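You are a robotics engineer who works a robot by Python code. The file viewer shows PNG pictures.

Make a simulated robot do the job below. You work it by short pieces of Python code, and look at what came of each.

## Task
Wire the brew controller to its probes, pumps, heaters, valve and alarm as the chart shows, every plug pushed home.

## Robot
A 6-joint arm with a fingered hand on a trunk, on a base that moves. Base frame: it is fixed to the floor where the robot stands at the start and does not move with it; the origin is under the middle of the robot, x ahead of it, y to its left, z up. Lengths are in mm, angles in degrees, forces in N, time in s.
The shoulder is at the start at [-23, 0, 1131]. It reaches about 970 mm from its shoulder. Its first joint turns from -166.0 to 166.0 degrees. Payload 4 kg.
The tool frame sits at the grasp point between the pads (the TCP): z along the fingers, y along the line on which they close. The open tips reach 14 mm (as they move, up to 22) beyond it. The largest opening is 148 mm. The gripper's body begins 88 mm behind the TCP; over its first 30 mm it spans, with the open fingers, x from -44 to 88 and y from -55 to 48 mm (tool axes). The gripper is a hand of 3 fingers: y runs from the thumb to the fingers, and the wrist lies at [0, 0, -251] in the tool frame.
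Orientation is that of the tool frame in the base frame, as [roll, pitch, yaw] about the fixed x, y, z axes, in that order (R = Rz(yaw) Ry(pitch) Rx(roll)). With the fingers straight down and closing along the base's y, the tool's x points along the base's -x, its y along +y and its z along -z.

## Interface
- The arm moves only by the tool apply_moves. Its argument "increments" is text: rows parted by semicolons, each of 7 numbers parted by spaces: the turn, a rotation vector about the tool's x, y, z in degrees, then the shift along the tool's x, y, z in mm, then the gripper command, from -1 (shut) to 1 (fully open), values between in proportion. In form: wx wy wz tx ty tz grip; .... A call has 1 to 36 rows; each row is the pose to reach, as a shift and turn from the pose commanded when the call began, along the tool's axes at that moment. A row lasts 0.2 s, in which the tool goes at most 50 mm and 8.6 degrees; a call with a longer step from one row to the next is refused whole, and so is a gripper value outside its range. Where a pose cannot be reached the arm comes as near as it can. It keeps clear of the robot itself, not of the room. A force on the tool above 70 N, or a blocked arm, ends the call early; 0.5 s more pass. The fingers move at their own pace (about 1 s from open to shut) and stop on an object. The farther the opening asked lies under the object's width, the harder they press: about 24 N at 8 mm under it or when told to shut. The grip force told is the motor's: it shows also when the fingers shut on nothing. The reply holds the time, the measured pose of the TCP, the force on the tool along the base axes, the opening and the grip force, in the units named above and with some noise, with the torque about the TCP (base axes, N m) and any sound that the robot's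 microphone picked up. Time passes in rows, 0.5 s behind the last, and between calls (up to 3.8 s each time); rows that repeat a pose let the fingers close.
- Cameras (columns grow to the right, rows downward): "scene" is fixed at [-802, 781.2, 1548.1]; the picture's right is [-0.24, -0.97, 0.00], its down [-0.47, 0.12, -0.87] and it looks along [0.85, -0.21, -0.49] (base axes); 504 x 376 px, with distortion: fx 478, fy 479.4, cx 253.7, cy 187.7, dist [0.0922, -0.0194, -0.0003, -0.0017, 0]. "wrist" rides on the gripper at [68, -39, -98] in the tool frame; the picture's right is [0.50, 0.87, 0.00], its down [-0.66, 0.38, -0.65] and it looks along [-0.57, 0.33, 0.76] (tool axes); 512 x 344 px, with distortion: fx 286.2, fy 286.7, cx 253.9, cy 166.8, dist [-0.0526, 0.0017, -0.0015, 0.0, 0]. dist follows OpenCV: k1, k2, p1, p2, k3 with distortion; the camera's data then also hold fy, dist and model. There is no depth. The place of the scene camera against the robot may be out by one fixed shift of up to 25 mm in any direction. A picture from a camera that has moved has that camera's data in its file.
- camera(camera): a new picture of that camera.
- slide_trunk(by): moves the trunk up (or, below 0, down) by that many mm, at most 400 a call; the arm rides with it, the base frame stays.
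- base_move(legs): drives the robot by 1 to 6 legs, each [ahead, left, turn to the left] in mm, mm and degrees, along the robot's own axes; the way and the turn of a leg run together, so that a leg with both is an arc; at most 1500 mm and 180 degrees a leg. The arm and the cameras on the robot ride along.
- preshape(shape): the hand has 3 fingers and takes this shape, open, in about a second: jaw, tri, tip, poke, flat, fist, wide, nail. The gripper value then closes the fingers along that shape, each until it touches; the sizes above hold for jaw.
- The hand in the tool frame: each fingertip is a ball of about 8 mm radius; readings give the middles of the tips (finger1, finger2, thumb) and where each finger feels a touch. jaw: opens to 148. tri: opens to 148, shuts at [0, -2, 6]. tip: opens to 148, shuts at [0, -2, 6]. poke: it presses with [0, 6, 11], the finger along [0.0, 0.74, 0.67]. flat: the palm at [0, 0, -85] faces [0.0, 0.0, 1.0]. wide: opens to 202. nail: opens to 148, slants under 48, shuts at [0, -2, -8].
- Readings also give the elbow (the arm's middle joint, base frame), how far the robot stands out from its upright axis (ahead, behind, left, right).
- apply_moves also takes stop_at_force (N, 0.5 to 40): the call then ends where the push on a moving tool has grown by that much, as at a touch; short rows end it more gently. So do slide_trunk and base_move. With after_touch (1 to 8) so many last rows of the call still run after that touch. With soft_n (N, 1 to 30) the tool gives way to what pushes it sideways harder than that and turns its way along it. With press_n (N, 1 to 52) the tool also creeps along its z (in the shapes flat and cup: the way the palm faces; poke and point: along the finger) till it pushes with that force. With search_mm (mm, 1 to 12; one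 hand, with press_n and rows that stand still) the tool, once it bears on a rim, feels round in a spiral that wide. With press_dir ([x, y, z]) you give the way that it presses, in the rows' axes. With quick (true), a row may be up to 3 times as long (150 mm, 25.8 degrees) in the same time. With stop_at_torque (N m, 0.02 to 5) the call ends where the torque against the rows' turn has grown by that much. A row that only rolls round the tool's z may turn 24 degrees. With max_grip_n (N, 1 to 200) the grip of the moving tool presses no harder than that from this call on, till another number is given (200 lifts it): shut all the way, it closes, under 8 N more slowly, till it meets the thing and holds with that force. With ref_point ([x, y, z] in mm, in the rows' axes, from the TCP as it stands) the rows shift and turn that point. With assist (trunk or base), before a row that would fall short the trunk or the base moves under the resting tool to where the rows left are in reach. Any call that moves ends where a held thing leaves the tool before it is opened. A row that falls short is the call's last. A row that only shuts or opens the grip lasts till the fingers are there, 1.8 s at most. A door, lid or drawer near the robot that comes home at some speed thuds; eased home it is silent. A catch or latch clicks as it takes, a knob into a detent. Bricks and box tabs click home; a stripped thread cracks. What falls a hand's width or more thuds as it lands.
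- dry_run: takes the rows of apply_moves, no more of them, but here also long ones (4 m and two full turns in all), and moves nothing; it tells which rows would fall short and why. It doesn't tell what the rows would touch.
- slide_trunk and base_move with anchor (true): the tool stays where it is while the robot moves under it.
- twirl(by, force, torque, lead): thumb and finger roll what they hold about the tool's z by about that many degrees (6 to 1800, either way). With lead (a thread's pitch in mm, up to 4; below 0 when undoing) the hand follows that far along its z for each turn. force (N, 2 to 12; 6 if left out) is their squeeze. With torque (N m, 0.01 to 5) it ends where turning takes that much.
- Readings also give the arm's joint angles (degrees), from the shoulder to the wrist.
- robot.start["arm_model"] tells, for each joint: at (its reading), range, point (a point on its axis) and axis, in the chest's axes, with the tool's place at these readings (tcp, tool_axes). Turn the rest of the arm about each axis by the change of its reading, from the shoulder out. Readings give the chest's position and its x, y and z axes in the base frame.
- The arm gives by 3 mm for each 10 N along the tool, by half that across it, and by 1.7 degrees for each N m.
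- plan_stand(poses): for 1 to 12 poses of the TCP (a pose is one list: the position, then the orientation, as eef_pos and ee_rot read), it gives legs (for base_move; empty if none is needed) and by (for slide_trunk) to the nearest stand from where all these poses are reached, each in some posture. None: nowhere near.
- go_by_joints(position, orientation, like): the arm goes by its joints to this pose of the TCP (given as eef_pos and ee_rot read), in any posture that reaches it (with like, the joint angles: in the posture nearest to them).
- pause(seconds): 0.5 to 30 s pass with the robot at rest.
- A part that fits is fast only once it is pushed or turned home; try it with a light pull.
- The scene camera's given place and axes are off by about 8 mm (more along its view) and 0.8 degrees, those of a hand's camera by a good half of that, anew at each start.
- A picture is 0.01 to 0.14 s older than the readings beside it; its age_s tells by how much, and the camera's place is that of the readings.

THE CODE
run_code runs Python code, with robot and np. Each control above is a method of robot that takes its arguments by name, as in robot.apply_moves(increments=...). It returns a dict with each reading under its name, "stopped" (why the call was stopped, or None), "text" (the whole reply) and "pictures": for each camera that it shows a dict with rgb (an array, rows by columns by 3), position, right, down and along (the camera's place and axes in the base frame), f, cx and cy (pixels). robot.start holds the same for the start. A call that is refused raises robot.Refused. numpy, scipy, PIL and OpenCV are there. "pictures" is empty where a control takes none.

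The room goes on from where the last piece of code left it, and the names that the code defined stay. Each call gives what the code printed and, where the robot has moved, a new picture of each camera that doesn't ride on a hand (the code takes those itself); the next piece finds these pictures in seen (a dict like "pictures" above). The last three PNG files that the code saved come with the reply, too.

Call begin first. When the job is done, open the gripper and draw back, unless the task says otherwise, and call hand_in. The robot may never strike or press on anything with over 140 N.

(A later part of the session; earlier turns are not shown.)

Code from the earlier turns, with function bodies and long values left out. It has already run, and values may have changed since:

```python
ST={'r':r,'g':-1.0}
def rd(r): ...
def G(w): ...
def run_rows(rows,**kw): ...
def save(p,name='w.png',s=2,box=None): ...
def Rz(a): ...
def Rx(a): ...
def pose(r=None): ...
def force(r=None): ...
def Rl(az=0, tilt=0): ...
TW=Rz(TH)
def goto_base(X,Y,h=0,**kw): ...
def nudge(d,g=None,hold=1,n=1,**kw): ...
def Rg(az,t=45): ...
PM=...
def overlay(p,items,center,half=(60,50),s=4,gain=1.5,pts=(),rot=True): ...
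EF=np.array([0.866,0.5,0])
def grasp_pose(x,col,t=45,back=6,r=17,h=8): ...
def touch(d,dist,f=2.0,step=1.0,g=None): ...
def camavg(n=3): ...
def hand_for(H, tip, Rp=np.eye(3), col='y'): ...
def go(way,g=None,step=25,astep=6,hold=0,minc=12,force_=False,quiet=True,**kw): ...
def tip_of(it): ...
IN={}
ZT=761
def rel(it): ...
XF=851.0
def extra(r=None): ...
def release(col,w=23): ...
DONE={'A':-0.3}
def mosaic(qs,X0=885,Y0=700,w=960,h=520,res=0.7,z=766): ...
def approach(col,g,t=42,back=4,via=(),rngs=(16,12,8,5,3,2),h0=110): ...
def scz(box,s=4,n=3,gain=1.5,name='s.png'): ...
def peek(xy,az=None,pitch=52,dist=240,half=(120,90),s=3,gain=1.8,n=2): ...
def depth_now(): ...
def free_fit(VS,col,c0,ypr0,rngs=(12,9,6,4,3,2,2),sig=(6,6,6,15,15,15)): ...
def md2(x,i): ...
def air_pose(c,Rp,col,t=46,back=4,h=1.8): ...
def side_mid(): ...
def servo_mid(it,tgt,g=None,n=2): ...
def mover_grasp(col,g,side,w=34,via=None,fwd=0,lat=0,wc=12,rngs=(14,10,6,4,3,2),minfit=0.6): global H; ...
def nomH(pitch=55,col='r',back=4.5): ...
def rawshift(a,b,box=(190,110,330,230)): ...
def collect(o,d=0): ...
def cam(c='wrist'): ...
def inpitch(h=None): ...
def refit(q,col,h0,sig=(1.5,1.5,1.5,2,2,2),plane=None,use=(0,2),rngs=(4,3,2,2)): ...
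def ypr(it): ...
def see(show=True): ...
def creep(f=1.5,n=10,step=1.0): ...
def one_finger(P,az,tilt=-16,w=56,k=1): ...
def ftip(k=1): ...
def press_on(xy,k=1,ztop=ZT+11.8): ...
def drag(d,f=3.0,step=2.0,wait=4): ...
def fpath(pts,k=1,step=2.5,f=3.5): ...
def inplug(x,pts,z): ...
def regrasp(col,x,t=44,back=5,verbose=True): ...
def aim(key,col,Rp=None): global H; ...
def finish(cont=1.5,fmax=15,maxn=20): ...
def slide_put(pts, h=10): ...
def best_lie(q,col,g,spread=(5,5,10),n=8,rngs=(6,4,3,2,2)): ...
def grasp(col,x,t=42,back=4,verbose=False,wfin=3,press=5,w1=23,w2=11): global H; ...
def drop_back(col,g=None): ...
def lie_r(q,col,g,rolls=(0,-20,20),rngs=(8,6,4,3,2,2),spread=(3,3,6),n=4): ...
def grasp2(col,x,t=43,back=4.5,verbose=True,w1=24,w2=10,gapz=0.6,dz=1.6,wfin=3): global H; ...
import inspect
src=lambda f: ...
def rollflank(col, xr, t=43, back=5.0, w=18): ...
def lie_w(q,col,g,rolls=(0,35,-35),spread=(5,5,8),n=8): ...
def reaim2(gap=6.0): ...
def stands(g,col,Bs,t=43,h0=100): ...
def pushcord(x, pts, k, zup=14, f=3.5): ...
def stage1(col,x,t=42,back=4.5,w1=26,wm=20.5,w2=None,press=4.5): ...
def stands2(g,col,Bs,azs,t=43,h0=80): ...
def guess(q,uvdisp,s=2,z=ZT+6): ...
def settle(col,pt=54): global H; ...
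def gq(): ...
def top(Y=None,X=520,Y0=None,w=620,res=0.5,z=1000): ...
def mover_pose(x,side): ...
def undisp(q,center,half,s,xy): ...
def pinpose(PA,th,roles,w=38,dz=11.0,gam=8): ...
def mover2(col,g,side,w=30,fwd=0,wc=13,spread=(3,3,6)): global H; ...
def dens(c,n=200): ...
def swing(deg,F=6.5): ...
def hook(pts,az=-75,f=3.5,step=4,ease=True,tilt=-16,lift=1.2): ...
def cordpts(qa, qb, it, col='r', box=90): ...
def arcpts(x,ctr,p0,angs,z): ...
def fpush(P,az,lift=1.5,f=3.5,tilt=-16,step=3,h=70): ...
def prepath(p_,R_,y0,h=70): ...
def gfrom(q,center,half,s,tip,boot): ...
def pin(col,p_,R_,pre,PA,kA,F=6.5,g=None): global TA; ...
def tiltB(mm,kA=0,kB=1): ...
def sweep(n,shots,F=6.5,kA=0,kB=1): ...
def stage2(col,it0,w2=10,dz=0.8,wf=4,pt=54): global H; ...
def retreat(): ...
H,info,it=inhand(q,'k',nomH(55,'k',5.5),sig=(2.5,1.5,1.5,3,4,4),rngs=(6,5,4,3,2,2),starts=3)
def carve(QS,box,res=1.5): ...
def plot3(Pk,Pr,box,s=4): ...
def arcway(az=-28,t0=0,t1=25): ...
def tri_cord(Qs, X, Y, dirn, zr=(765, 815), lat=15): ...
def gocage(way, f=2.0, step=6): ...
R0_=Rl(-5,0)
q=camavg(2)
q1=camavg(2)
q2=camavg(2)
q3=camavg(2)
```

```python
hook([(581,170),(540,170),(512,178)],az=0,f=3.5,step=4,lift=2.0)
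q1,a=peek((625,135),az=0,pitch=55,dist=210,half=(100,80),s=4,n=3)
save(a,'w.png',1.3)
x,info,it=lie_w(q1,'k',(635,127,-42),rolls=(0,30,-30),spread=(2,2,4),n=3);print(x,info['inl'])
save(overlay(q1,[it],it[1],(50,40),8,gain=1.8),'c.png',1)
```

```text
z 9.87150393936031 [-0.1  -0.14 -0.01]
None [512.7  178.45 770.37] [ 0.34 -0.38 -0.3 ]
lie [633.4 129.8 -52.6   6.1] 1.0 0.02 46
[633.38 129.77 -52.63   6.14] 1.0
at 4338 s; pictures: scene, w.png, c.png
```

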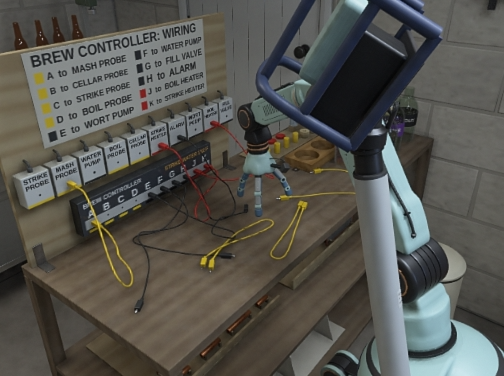

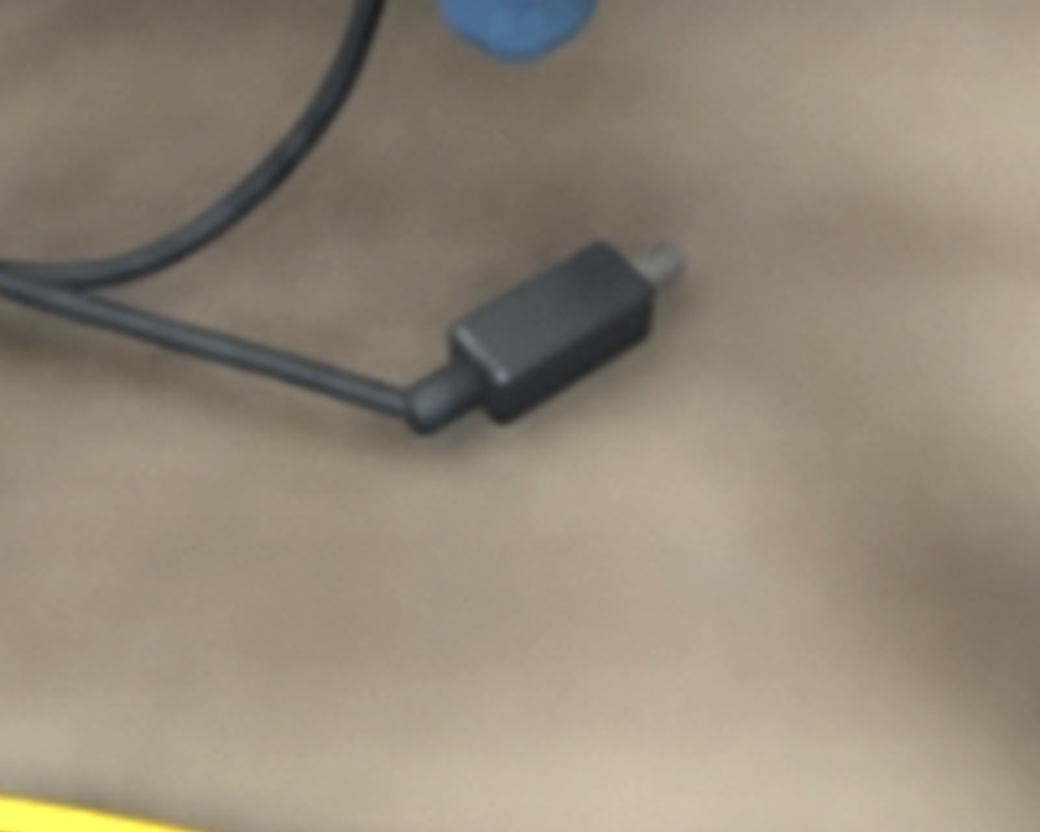

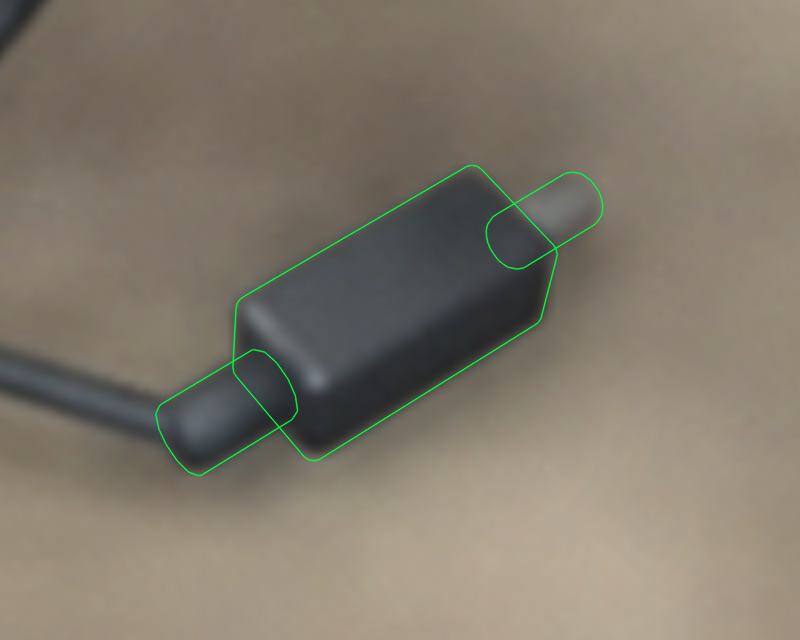

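```python
xk=x.copy()
stands(xk,'k',[(103,250),(90,350),(70,400),(100,450)],t=42)
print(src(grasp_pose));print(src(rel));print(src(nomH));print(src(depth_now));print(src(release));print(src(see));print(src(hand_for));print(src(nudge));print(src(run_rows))
```

```text
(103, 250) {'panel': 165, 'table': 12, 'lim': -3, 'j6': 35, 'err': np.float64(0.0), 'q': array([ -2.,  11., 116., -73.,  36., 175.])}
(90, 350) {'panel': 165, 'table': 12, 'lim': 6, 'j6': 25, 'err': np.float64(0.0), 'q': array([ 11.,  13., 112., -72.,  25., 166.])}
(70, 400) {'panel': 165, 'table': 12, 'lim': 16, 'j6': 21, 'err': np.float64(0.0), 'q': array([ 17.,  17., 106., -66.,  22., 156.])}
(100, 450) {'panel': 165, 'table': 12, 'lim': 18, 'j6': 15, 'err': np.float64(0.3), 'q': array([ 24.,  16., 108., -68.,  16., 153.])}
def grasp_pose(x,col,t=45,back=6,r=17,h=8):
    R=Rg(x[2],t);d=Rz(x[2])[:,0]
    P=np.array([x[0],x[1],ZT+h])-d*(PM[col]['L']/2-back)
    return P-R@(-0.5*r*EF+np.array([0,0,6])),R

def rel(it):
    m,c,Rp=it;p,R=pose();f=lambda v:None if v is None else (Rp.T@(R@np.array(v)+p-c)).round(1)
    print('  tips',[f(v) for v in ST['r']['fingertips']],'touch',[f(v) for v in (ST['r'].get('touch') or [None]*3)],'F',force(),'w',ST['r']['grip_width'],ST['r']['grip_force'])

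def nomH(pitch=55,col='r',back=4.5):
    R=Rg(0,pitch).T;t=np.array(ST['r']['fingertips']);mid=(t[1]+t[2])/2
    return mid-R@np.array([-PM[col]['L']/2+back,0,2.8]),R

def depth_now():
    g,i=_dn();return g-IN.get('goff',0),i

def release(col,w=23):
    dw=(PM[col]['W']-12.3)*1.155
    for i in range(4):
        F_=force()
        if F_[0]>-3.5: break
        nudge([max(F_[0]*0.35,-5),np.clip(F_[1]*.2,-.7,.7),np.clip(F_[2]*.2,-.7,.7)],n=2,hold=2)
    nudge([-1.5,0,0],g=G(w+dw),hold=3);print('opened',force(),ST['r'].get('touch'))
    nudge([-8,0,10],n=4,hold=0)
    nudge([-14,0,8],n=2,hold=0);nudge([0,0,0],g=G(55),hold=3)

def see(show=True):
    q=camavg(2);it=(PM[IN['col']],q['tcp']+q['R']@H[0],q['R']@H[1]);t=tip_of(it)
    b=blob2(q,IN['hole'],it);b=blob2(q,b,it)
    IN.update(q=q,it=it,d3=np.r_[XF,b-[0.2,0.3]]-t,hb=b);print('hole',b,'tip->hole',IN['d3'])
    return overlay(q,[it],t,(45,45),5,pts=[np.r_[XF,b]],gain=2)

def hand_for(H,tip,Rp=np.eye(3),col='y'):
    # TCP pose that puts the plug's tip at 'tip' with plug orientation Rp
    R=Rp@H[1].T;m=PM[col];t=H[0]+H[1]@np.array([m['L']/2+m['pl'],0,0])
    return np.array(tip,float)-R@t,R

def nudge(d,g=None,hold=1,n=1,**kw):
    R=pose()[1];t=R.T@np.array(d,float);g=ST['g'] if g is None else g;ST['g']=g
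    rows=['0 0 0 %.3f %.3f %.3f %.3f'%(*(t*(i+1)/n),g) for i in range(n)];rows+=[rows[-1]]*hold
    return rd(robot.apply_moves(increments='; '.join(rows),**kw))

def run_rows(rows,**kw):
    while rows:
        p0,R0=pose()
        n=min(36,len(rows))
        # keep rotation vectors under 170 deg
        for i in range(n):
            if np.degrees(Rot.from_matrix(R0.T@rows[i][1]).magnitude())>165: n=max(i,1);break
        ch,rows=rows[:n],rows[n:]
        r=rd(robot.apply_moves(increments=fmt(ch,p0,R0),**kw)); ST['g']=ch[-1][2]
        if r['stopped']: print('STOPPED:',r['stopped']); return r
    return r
at 4338 s; pictures: none, as the robot has not moved
```

```python
import linecache,re
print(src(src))
import types
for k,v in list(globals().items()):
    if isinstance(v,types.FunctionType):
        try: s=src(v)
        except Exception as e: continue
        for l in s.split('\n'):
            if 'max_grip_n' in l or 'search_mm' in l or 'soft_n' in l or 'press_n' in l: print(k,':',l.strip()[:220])
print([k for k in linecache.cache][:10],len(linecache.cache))
print(ST['r']['text'])
```

```text
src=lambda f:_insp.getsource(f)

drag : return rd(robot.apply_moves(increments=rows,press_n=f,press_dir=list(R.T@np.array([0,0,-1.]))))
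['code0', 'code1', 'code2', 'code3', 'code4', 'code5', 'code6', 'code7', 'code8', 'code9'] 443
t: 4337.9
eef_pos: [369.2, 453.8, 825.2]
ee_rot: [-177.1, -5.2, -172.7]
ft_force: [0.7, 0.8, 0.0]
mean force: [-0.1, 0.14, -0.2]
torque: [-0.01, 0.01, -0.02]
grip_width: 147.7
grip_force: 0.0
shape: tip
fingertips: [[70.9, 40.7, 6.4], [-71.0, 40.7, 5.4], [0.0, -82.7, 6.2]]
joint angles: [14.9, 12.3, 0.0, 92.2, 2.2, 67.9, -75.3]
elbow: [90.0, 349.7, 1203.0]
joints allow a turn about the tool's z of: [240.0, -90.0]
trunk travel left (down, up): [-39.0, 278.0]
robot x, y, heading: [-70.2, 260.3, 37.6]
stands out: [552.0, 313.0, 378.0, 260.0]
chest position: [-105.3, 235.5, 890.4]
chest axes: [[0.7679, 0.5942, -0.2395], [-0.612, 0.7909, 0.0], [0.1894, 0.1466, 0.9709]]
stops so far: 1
at 4338 s; pictures: none, as the robot has not moved
```

```python
def nud6(d,rv,ref,hold=1,g=None):
    p,R=pose();g=ST['g'] if g is None else g;ST['g']=g
    row='%.3f %.3f %.3f %.3f %.3f %.3f %.3f'%(*(R.T@np.array(rv,float)),*(R.T@np.array(d,float)),g)
    return rd(robot.apply_moves(increments='; '.join([row]*(1+hold)),ref_point=[float(v) for v in R.T@(np.array(ref)-p)]))
def mouth(): return np.r_[XF+(4 if IN['col']=='y' else 2.5),IN['hole']-[0.3,0.5]]
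def FM(n=4):
    F=[];M=[]
    for i in range(n):
        r=rd(robot.pause(seconds=0.5));f=force(r);F.append(f);M.append(TW.T@np.array(r['torque'])-IN['T0']-np.cross((mouth()-pose()[0])/1000,f))
    return np.mean(F,0),np.mean(M,0)*1000
def slip_now():
    gap,inl=depth_now();s=-(IN['Hs'][1][:,0]@(H[0]-IN['Hs'][0]));return gap,inl,s
def align_in(f0=6.,nit=6,n=5):
    # pin in the mouth: bring the axial push to f0, and null side force and moment
    tot=np.zeros(3)
    for i in range(nit):
        F_,M_=FM(n if i else 3)
        okM=np.abs(M_[1:]).max()<17;okF=np.abs(F_[1:]).max()<1.0;okX=abs(F_[0]+f0)<1.6
        print(' al x %.1f F%s M%s'%(tip_of((PM[IN['col']],pose()[0]+pose()[1]@H[0],pose()[1]@H[1]))[0]-XF,F_.round(1),M_.round()),tot.round(1))
        if okM and okF and okX: break
        rv=np.r_[0,np.clip(M_[1:]/18,-1.5,1.5)*(np.abs(M_[1:])>12)]*(F_[0]<-3);tot+=rv
        d=np.r_[np.clip((f0+F_[0])*0.35,-1,1.2),np.clip(F_[1:]*0.3,-.6,.6)*(np.abs(F_[1:])>0.5)]
        nud6(d,rv,mouth())
def push3(fmax=15,maxn=14,smax=2.6):
    hard=0;gap=None;F_,M_=FM(2)
    for i in range(maxn):
        rv=np.r_[0,np.clip(M_[1:]/30,-1,1)*(np.abs(M_[1:])>25)]
        dx=1.1 if F_[0]>-fmax+2.5 else (0.6 if F_[0]>-fmax else 0)
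        if gap is not None and gap<1.3: rv*=0
        nud6(np.r_[dx,np.clip(F_[1:]*0.25,-.5,.5)*(np.abs(F_[1:])>0.7)],rv,mouth());F_,M_=FM(2)
        gap,inl,s=slip_now();r=ST['r']
        print(' F%s M%s gap %.1f (%.2f) slip %.1f grip %.1f/%.1f'%(F_.round(1),M_[1:].round(),gap,inl,s,r['grip_width'],r['grip_force']),extra() or '')
        if inl<0.45 or r['grip_force']<8: return 'unsure'
        if gap<1.3 and F_[0]<-fmax+2.5: hard+=1
        if (hard>=2 and F_[0]<-fmax+1) or hard>=3: return 'home'
        if s>smax and gap>=1.3: return 'slip'
    return 'open'
def show_in():
    t=tip_of(IN['it2'])-[6,0,0];return np.hstack([overlay(IN['q2'],[IN['it2']],t,(55,55),5,gain=2),overlay(IN['q2'],[],t,(55,55),5,gain=2)])
def done_in():
    a=overlay(IN['q2'],[IN['it2']],tip_of(IN['it2'])-[6,0,0],(55,55),5,gain=2)
    release(IN['col']);b_=inspect(IN['col'],s=5);DONE[IN['key']]=IN['sock'];IN['ok']=True;save(np.hstack([a,b_]),s=1.1)
go([((560,200,950),Rl(0,0))],g=1,step=30)
goto_base(70,400)
x,a=approach('k',xk[:3],t=42,back=5,via=[((540,250,960),Rg(-25,25))],h0=80);save(a,'c.png',1.3)
```

```text
base [ 72.71 402.73   0.15]
far [637.4  129.65 -52.36] 0.94 0.07
near [637.4  132.75 -60.45] 0.93 0.06
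at 4350 s; pictures: scene, c.png
```

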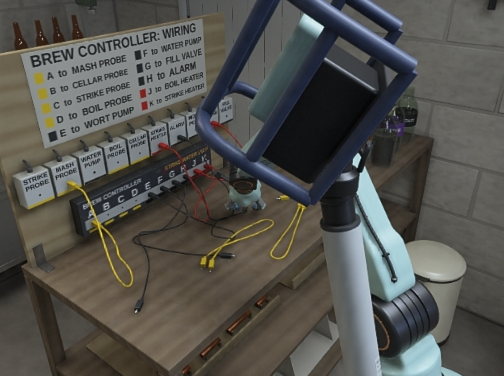

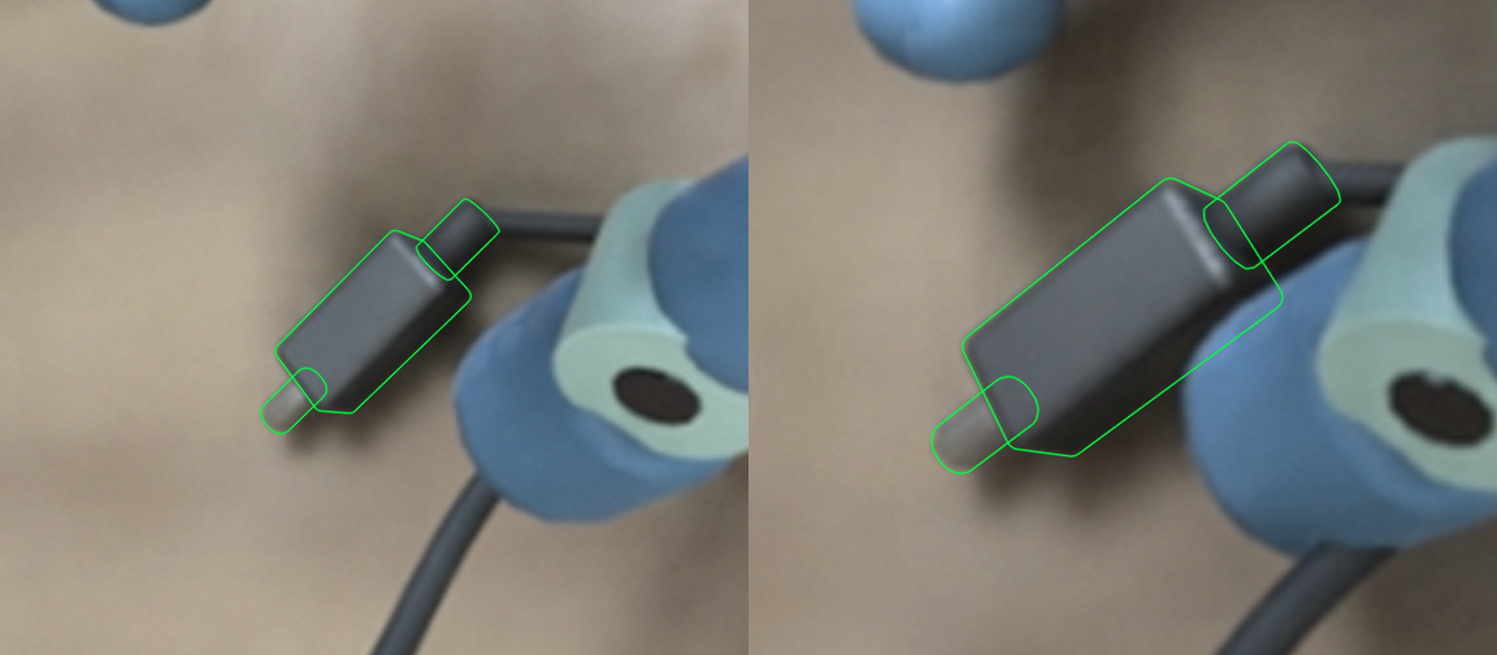

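```python
xr,info,itr=lie_w(camavg(3),'k',x,rolls=(0,30,-30),spread=(1,1,2),n=2)
pg,R=grasp_pose(xr,'k',42,5,r=17,h=9)
go([(pg+[0,0,8],R)],g=G(32),step=5,astep=3,hold=4,stop_at_force=3)
q=camavg(3);xr,info,itr=lie_w(q,'k',xr[:3],rolls=(0,20,-20),spread=(2,2,4),n=2);rel(itr)
save(overlay(q,[itr],itr[1],(80,70),5,gain=1.6),'c.png',1)
```

```text
lie [637.4 132.8 -60.4  -1.4] 0.97 0.08 58
lie [637.2 132.7 -60.6  -3.6] 1.0 0.07 65
  tips [array([15.4, -0.3, 32.4]), array([-11.3, -19.9,   5.8]), array([-11.6,  21.7,   9.1])] touch [None, None, None] F [-0.14 -0.41  0.02] w 31.6 0.0
at 4352 s; pictures: scene, c.png
```

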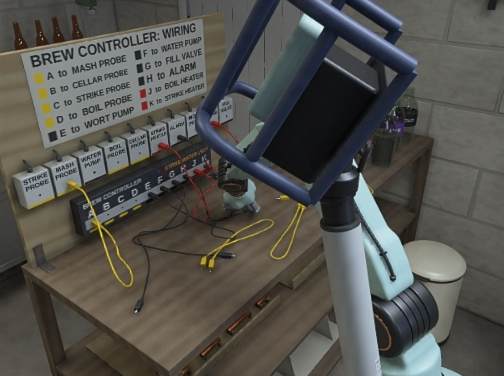

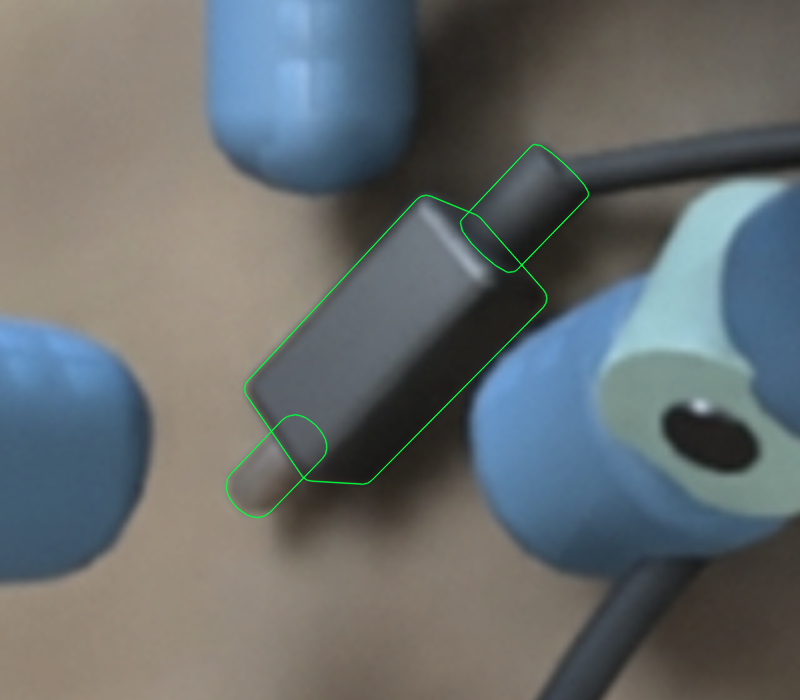

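```python
it0=stage1('k',xr,back=5)
a=stage2('k',it0);save(a,'c.png',1.3)
```

```text
tips [array([14.1,  0.7, 22.5]), array([ -9.1, -16.6,   2. ]), array([-8.2, 18. ,  3.3])] touch [None, None, array([-6.8, 17.1, -7.7])] F [0.84 0.11 0.7 ] w 25.6 0.1
  tips [array([ 9.1,  1.2, 19.8]), array([ -5. , -11.9,   5.5]), array([-7.1, 13.2,  4.1])] touch [None, array([-6.1, -6.6,  5.6]), array([-4.2, 11.7, -3.3])] F [1.04 0.41 4.52] w 15.1 0.1
  tips [array([-1.7, -0.2, 12.3]), array([ -3.8, -13.4,   4.8]), array([-6.7, 11.4,  2.8])] touch [array([ 1. , -0.6,  5.5]), array([-4.8, -6.7,  4.5]), array([-6.1,  6.2,  3.3])] F [0.45 0.5  3.66] w 11.7 6.7
grip: sep 25.1 D 9.3 w 11.7 F 6.7 [True, True, True]
  tips [array([-1.5, -0.2, 12.6]), array([ -4.3, -12.2,   5.8]), array([-6.4, 11. ,  4.1])] touch [array([ 1.5, -1. ,  4.7]), array([-4.4, -7.3,  4.7]), array([-4.8,  6.2,  2.9])] F [-0.03  0.77  4.35] w 11.1 14.0
grip: sep 23.4 D 8.6 w 11.1 F 14.0 [True, True, True]
grip: sep 24.7 D 8.9 w 9.2 F 6.3 [True, True, True]
grip: sep 20.0 D 7.4 w 8.5 F 10.2 [False, True, True]
WEAK
  try 51 pitch 51.7 [-0.4  2.8 -2.6 12.7  2.8  9.5] 0.76 0.19 36
  try 58 pitch 54.3 [ 0.9  2.5 -2.  10.  -2.2  8.5] 0.74 0.15 33
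  try 64 pitch 58.2 [ 2.3  2.3 -1.2  7.7 -4.9  6. ] 0.71 0.2 28
pitch 51.7
  tips [array([-8.3,  3.3, 12.3]), array([-9.4, -8.8,  8.9]), array([-8.4,  9.9,  2. ])] touch [None, array([-5.8, -6.2,  5.6]), array([-7.7,  4.9,  5.4])] F [ 0.11  0.06 -0.04] w 8.5 10.0
at 4368 s; pictures: scene, c.png
```

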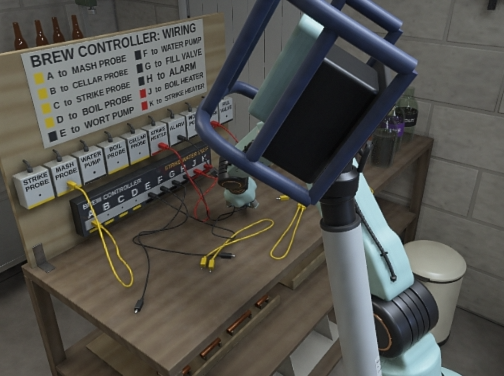

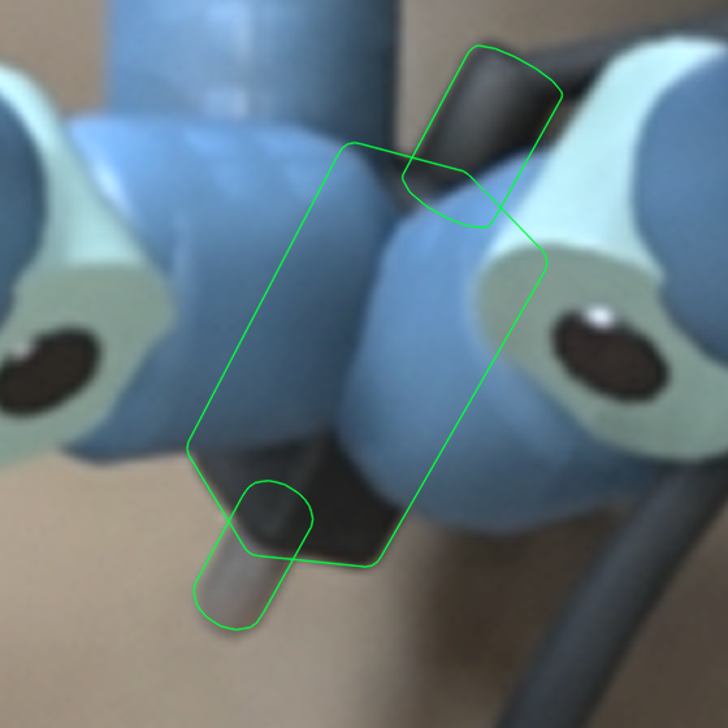

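```python
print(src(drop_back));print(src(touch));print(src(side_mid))
x,a=drop_back('k');save(a,'c.png',1.3)
```

```text
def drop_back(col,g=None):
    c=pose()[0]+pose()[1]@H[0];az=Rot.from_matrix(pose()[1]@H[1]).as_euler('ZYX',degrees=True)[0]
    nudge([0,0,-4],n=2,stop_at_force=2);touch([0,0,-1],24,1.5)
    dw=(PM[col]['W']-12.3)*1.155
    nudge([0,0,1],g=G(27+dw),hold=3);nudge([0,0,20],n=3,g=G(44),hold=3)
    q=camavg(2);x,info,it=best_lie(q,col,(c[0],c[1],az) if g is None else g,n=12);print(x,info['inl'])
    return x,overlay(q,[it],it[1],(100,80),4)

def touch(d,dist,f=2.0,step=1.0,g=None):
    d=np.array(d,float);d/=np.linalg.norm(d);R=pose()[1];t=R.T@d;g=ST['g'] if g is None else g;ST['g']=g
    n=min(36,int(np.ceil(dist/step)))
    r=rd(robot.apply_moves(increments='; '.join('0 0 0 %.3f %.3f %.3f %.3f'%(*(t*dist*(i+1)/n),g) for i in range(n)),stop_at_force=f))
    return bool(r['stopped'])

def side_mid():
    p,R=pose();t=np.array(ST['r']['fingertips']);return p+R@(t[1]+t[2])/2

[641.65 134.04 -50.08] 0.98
at 4374 s; pictures: scene, c.png
```

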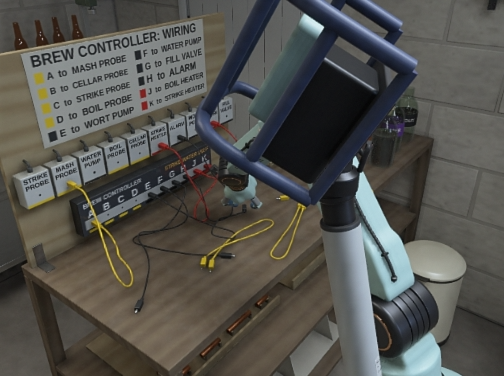

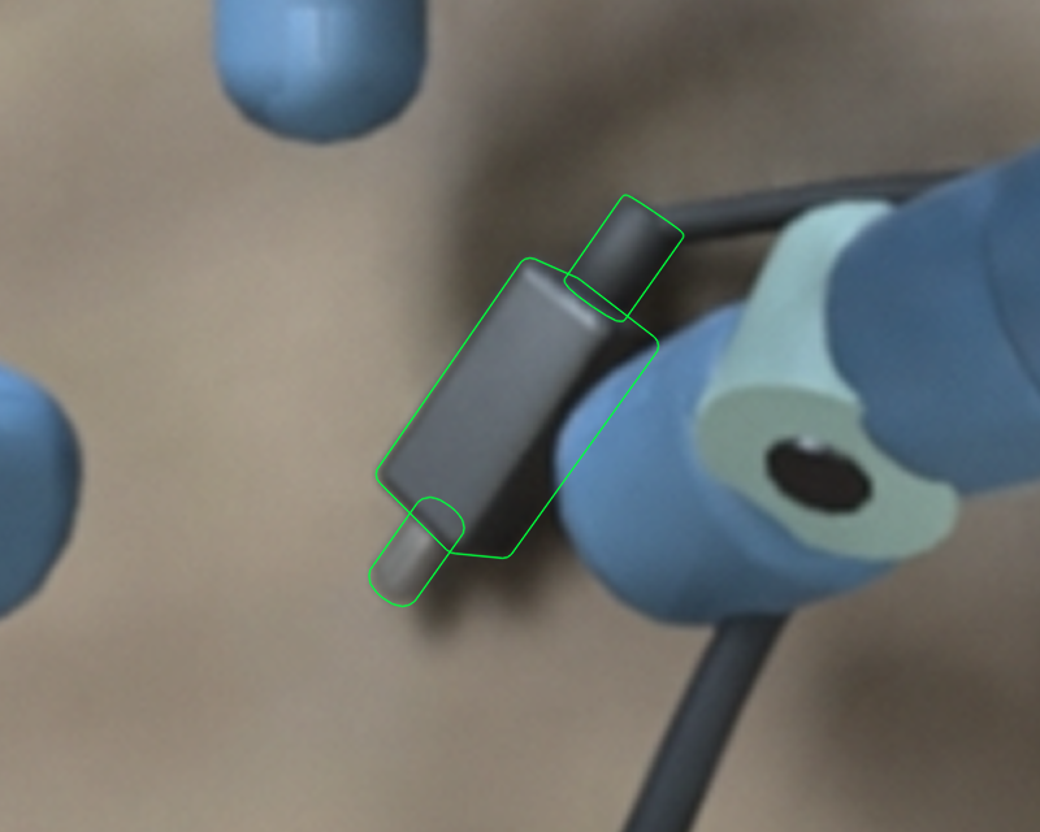

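```python
GROLL=[0]
def grasp_pose(x,col,t=45,back=6,r=17,h=8):
    R=Rz(x[2])@Rx(GROLL[0])@Rz(-x[2])@Rg(x[2],t);d=Rz(x[2])[:,0]
    P=np.array([x[0],x[1],ZT+h])-d*(PM[col]['L']/2-back)
    return P-R@(-0.5*r*EF+np.array([0,0,6])),R
GROLL[0]=3
pg,R=grasp_pose(x,'k',42,4,r=17,h=9)
go([(pg+[0,0,14],R),(pg+[0,0,8],R)],g=G(32),step=5,astep=3,hold=4,stop_at_force=3)
q=camavg(3);xr,info,itr=lie_w(q,'k',x[:3],rolls=(0,20,-20),spread=(2,2,4),n=2);rel(itr)
it0=stage1('k',xr,back=4,press=6)
q=camavg(2);save(overlay(q,[it0],it0[1],(80,70),5,gain=1.6),'c.png',1)
```

```text
lie [640.7 133.5 -50.7  -1.6] 0.94 0.05 60
  tips [array([14.2, -1.8, 33.2]), array([-12.1, -21.6,   7.8]), array([-12.2,  20.8,  11.3])] touch [None, None, None] F [ 0.16  0.03 -0.02] w 31.8 0.1
  tips [array([12.6, -2.5, 23.3]), array([-10.9, -18.4,   1.8]), array([-10.7,  18.8,   3. ])] touch [None, array([ -7.3, -14.3,  -6.7]), None] F [ 0.74 -0.19  0.8 ] w 26.1 0.1
  tips [array([ 7.5, -0.8, 18.7]), array([ -7.7, -14.6,   3. ]), array([-8.9, 11.8,  4.6])] touch [None, array([ -6.5, -10.6,  -2.6]), array([-6.5, 11.3, -3.8])] F [ 1.1  -0.43  6.63] w 14.9 0.6
at 4387 s; pictures: scene, c.png
```

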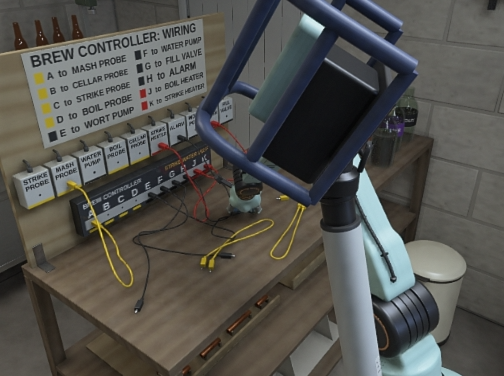

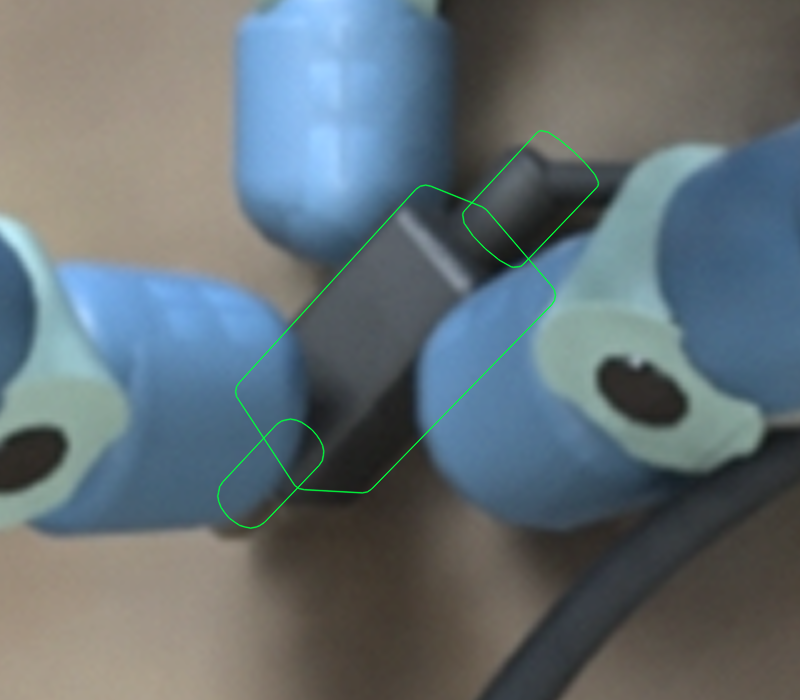

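```python
a=stage2('k',it0);save(a,'c.png',1.3)
```

```text
tips [array([-1.8, -0.3, 14.1]), array([ -7.2, -13.8,   4.8]), array([-8.4, 11. ,  4.6])] touch [array([ 1.5, -5.3,  6.6]), array([-7.9, -6.9,  3.8]), array([-7.7,  5.5,  5.3])] F [0.09 0.46 5.18] w 12.3 7.8
grip: sep 24.9 D 11.2 w 12.3 F 7.8 [True, True, True]
  tips [array([-2.9, -1.2, 12.9]), array([ -7. , -13.8,   5.1]), array([-7.9, 10.1,  4.9])] touch [array([ 1.8, -4.5,  6.2]), array([-6.2, -7. ,  4.9]), array([-7. ,  5.2,  4.7])] F [-0.83  1.12  7.17] w 11.7 15.0
grip: sep 23.8 D 9.2 w 11.7 F 15.0 [True, True, True]
grip: sep 23.4 D 9.3 w 9.1 F 7.1 [True, True, True]
grip: sep 22.5 D 9.4 w 8.9 F 10.9 [True, True, True]
WEAK
  try 51 pitch 54.4 [-0.1  1.1 -1.  -2.3  3.4  3.2] 1.0 0.1 31
  try 58 pitch 56.4 [ 1.   0.9 -0.2 -2.1 -1.6  1.8] 1.0 0.05 31
  try 64 pitch 58.2 [ 1.9  0.7  0.6 -1.2 -5.8  0.5] 1.0 0.07 26
pitch 56.4
  tips [array([-9.8,  1.2, 12.3]), array([ -9.6, -11.7,   3.3]), array([-9.5, 10.8,  2.7])] touch [array([-5.1, -3.6,  5.4]), array([-9.1, -6.2,  4.2]), array([-10. ,   6.3,   2.5])] F [-0.29 -0.17 -0.23] w 8.9 10.9
at 4394 s; pictures: scene, c.png
```

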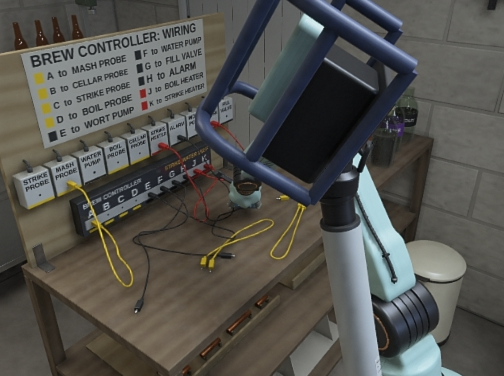

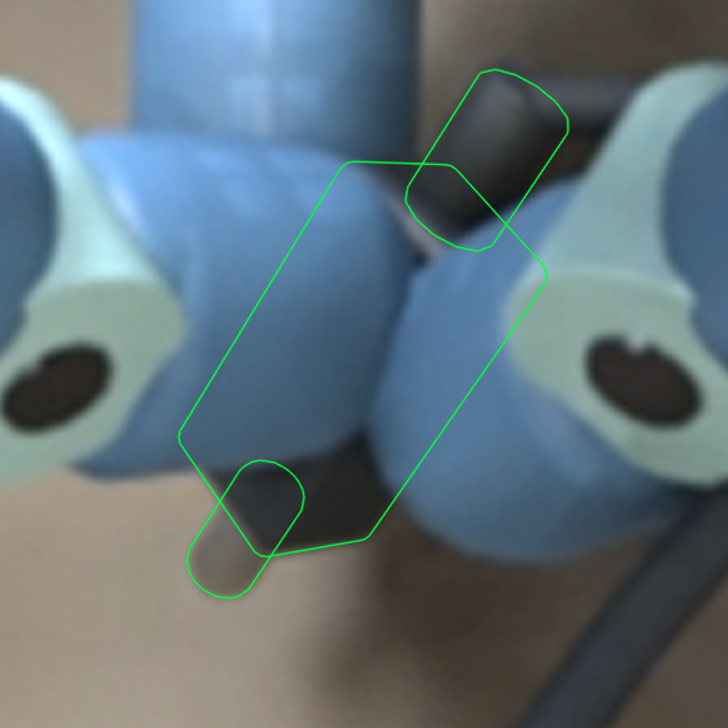

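```python
nudge([0,0,0],g=-1,hold=5);gq();rd(robot.pause(seconds=3));gq()
a=settle('k',56);save(a,'c.png',1.3);gq()
```

```text
grip: sep 17.7 D 6.2 w 7.3 F 17.2 [False, True, True]
grip: sep 17.7 D 6.2 w 7.3 F 17.2 [False, True, True]
  try 53 pitch 55.7 [-0.4 -0.1 -0.5 -0.2  2.9  3.8] 0.44 0.23 14
  try 60 pitch 59.8 [ 0.7  3.  -3.6  5.9  0.1  2.7] 0.34 0.34 14
  try 66 pitch 67.4 [-0.4  0.8 -1.4 -0.4  1.5  2.9] 0.42 0.26 12
pitch 55.7
  tips [array([-10.4,   2.8,   8. ]), array([-8. , -7.9,  3.6]), array([-8.5,  9.7,  1.6])] touch [None, array([-4. , -4. ,  0.1]), array([-4.7,  6.2, -0. ])] F [-0.1  -0.07  0.16] w 7.3 16.4
grip: sep 17.7 D 6.2 w 7.3 F 16.4 [False, True, True]
at 4400 s; pictures: scene, c.png
```

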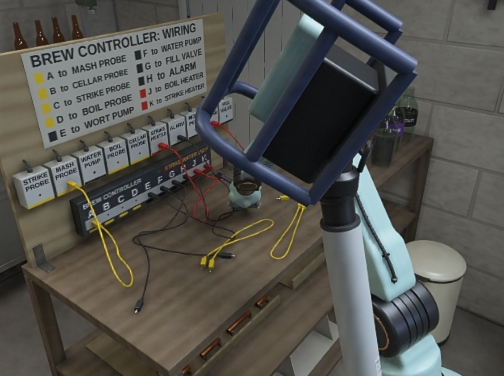

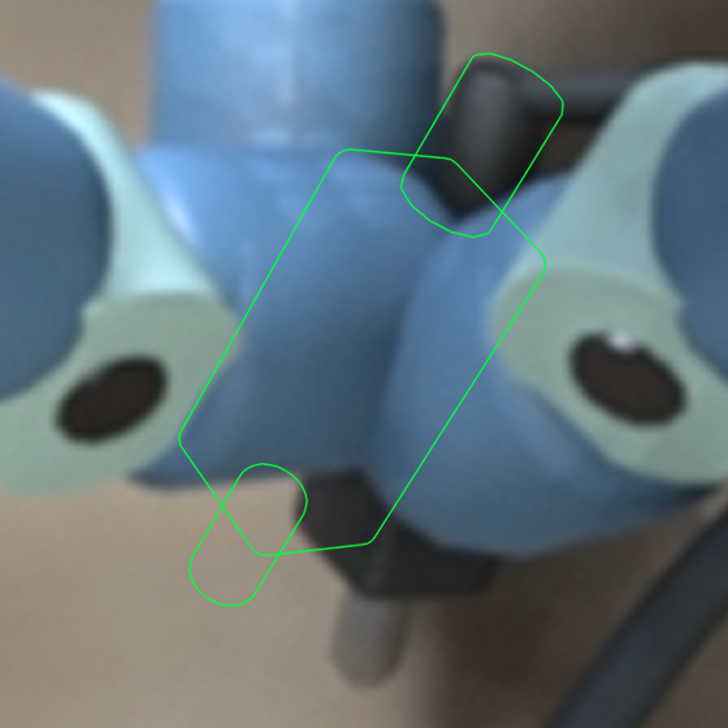

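```python
x,a=drop_back('k');save(a,'c.png',1.0)
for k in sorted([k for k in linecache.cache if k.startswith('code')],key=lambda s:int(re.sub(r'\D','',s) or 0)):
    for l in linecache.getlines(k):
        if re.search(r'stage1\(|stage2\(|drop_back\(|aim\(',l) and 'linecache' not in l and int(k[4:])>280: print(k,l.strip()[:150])
```

```text
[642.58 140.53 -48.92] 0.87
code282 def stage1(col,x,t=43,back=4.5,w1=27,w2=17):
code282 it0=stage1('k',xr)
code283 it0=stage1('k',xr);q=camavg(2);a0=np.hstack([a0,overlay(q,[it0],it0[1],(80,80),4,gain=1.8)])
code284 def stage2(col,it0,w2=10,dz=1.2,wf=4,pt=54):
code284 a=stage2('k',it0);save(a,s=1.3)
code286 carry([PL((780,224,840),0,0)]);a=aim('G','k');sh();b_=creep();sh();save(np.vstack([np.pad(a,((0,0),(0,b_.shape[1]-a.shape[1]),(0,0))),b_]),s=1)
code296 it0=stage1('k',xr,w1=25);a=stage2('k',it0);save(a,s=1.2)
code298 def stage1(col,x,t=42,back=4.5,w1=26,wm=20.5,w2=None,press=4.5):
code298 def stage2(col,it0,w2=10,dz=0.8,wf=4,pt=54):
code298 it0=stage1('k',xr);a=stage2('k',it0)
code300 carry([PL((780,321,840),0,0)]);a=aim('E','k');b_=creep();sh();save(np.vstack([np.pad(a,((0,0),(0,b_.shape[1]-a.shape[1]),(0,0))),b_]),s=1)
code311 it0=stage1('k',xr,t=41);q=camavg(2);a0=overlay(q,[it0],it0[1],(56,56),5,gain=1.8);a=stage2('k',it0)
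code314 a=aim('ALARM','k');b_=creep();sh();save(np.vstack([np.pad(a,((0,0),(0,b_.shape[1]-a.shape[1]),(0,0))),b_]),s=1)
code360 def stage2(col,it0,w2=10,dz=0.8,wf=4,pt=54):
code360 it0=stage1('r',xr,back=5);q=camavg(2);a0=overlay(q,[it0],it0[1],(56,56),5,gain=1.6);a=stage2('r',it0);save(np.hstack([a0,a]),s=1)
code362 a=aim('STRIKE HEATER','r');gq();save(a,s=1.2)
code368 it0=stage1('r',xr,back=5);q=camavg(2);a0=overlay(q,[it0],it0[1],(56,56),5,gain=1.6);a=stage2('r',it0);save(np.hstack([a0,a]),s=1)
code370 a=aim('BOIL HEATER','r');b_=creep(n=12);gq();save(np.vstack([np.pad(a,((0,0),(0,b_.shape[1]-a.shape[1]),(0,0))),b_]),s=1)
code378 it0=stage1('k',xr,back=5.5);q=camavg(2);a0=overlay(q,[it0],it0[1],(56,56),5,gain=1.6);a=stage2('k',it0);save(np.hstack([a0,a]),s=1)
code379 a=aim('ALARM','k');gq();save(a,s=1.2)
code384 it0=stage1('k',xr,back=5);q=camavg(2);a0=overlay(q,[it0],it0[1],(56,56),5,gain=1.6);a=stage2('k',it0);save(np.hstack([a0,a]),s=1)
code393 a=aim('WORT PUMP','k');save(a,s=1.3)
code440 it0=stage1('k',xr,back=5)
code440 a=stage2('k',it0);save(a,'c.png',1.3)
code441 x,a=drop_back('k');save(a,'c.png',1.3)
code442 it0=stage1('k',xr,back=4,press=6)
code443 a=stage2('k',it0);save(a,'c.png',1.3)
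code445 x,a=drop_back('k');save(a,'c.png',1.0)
at 4405 s; pictures: scene, c.png
```

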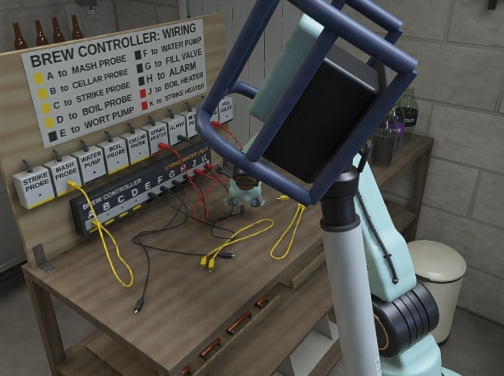

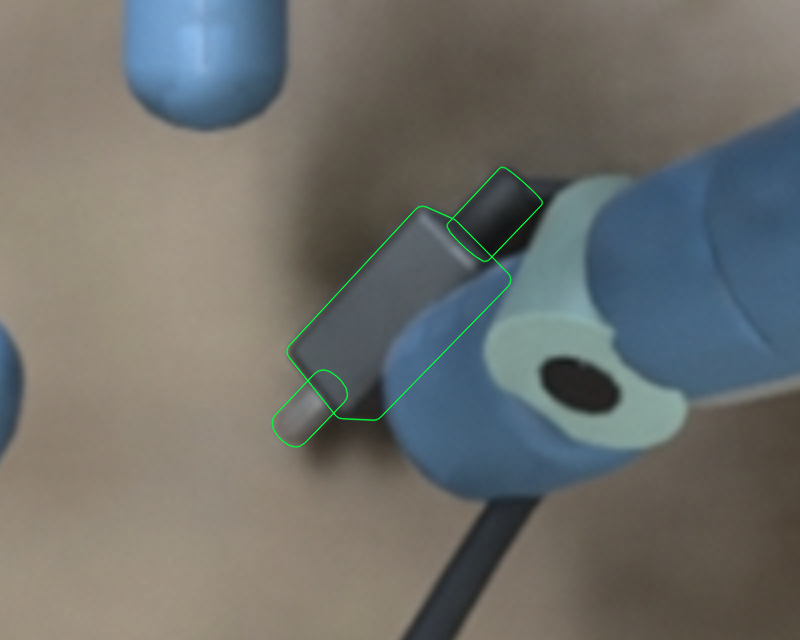

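```python
GROLL[0]=2
pg,R=grasp_pose(x,'k',44,6,r=17,h=9)
go([(pg+[0,0,14],R),(pg+[0,0,8],R)],g=G(32),step=5,astep=3,hold=4,stop_at_force=3)
q=camavg(3);xr,info,itr=lie_w(q,'k',x[:3],rolls=(0,20,-20),spread=(2,2,4),n=2);rel(itr)
it0=stage1('k',xr,t=44,back=6,press=5)
q=camavg(2);save(overlay(q,[it0],it0[1],(80,70),5,gain=1.6),'c.png',1)
```

```text
lie [641.7 141.2 -48.7  -2.7] 0.96 0.11 65
  tips [array([17.2, -2.2, 33.5]), array([ -8.7, -20.9,   6.8]), array([-8.4, 21.2,  9.8])] touch [None, None, None] F [-0.07  0.29 -0.3 ] w 32.5 0.1
  tips [array([14.4,  0.3, 22.8]), array([ -7.7, -16.2,   1.7]), array([-7.7, 20.1,  2.3])] touch [None, array([ -3.3, -12. ,  -7.2]), None] F [ 0.74 -0.19  0.7 ] w 25.8 0.1
  tips [array([ 8.4,  0.1, 16.8]), array([ -5.6, -11.2,   3.4]), array([-6.6, 14.3,  3.4])] touch [None, array([-5.5, -4.4,  2.6]), array([-4. , 12. , -3.9])] F [1.   0.34 4.64] w 12.4 0.7
at 4415 s; pictures: scene, c.png
```

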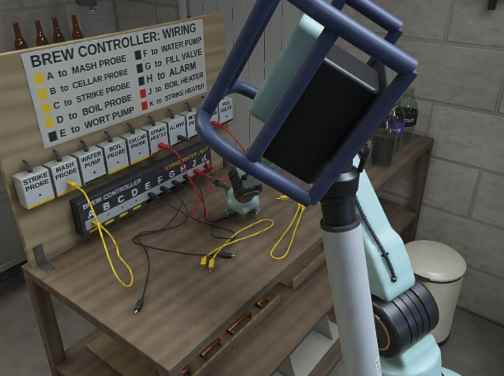

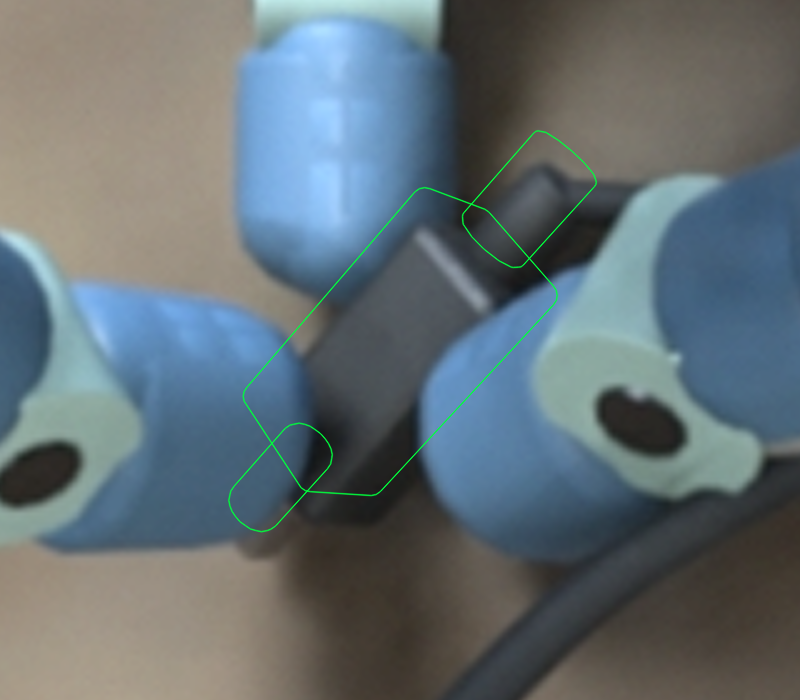

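```python
a=stage2('k',it0);save(a,'c.png',1.3)
```

```text
tips [array([ 5. ,  0.9, 13. ]), array([ -3.1, -12.4,   3.7]), array([-4.7, 13.7,  1.7])] touch [None, array([-3. , -5.8,  2.5]), array([-2.6,  9.5, -0.8])] F [0.17 0.25 3.33] w 10.3 1.3
grip: sep 26.2 D 13.6 w 10.3 F 1.3 [False, True, True]
  tips [array([ 1.6,  1.3, 12. ]), array([ -2.3, -11.3,   4.3]), array([-4.4, 12.9,  2.4])] touch [array([ 6.2, -3.1,  4.5]), array([-2.5, -6.1,  3.9]), array([-4.2,  6.7,  3.1])] F [0.02 0.52 3.8 ] w 9.0 7.2
grip: sep 24.4 D 10.0 w 9.0 F 7.2 [True, True, True]
grip: sep 24.4 D 10.0 w 8.1 F 5.4 [True, True, True]
grip: sep 25.4 D 9.2 w 6.8 F 6.2 [True, True, True]
WEAK
  try 51 pitch 56.5 [-1.2  1.4 -1.1 -2.8  5.7  5.3] 1.0 0.07 32
  try 58 pitch 58.3 [-0.3  1.2 -0.5 -2.5  0.4  4. ] 1.0 0.06 30
  try 64 pitch 59.1 [ 0.3  1.1  0.3 -1.3 -4.8  3.4] 0.97 0.07 28
pitch 58.3
  tips [array([-9.5,  1.2, 12.6]), array([ -8.5, -12.9,   4.5]), array([-10.1,  12.5,   2.7])] touch [array([-4.5, -3.1,  5.6]), array([-10. ,  -6.3,   4.5]), array([-10.3,   6.7,   4.1])] F [-0.17 -0.17  0.02] w 6.8 5.8
at 4424 s; pictures: scene, c.png
```

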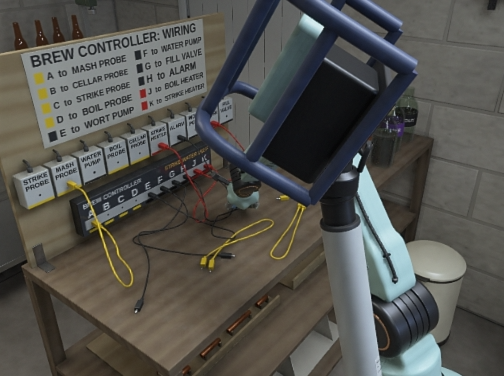

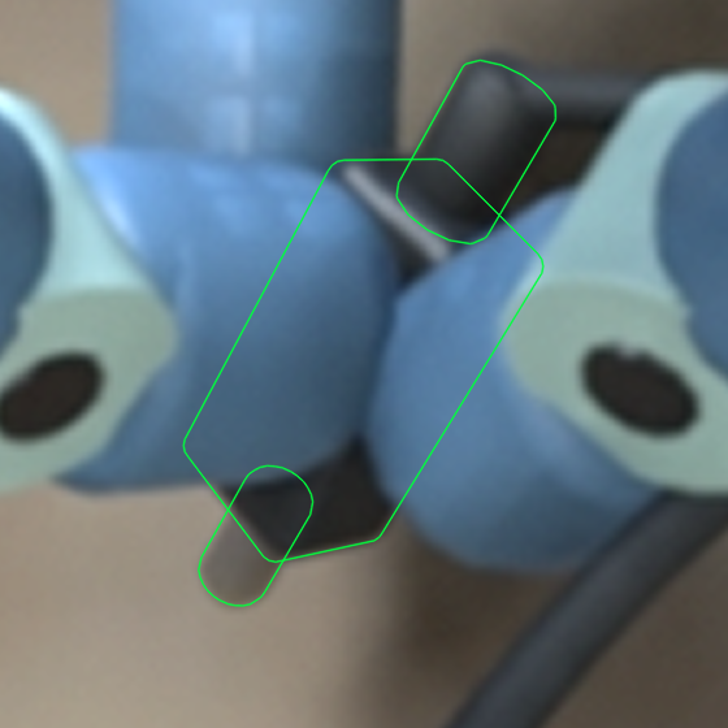

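```python
print(ST['r']['fingertips'])
nudge([0,0,0],g=-1,hold=5);gq();rd(robot.pause(seconds=3));gq();print(ST['r']['fingertips'])
a=settle('k',56);save(a,'c.png',1.3);gq()
```

```text
[[2.9, 0.5, 1.6], [-8.9, 10.2, 7.3], [0.0, -13.6, 5.9]]
grip: sep 16.5 D 7.4 w 0.2 F 16.6 [False, False, False]
grip: sep 12.8 D 5.8 w 0.2 F 24.1 [False, False, False]
[[2.4, -1.1, 4.1], [-6.5, 3.9, 6.8], [0.9, -6.5, 6.5]]
  try 53 pitch 52.9 [ 0.9 -0.7  0.1 -2.5 -0.1 -1.1] 0.18 0.08 10
  try 60 pitch 55.1 [-2.4 -1.7  0.5  0.6 -4.2 -7.7] 0.37 0.17 12
  try 66 pitch 68.3 [ 0.7  0.2  0.2 -0.8  2.7  4.5] 0.23 0.21 6
pitch 55.1
  tips [array([-7. ,  3.7,  8.4]), array([-6.5, -5.1,  2.6]), array([-7.8,  7.6,  3.7])] touch [None, None, None] F [-0.18  0.06 -0.08] w 0.2 24.2
grip: sep 12.8 D 5.8 w 0.2 F 24.2 [False, False, False]
at 4430 s; pictures: scene, c.png
```

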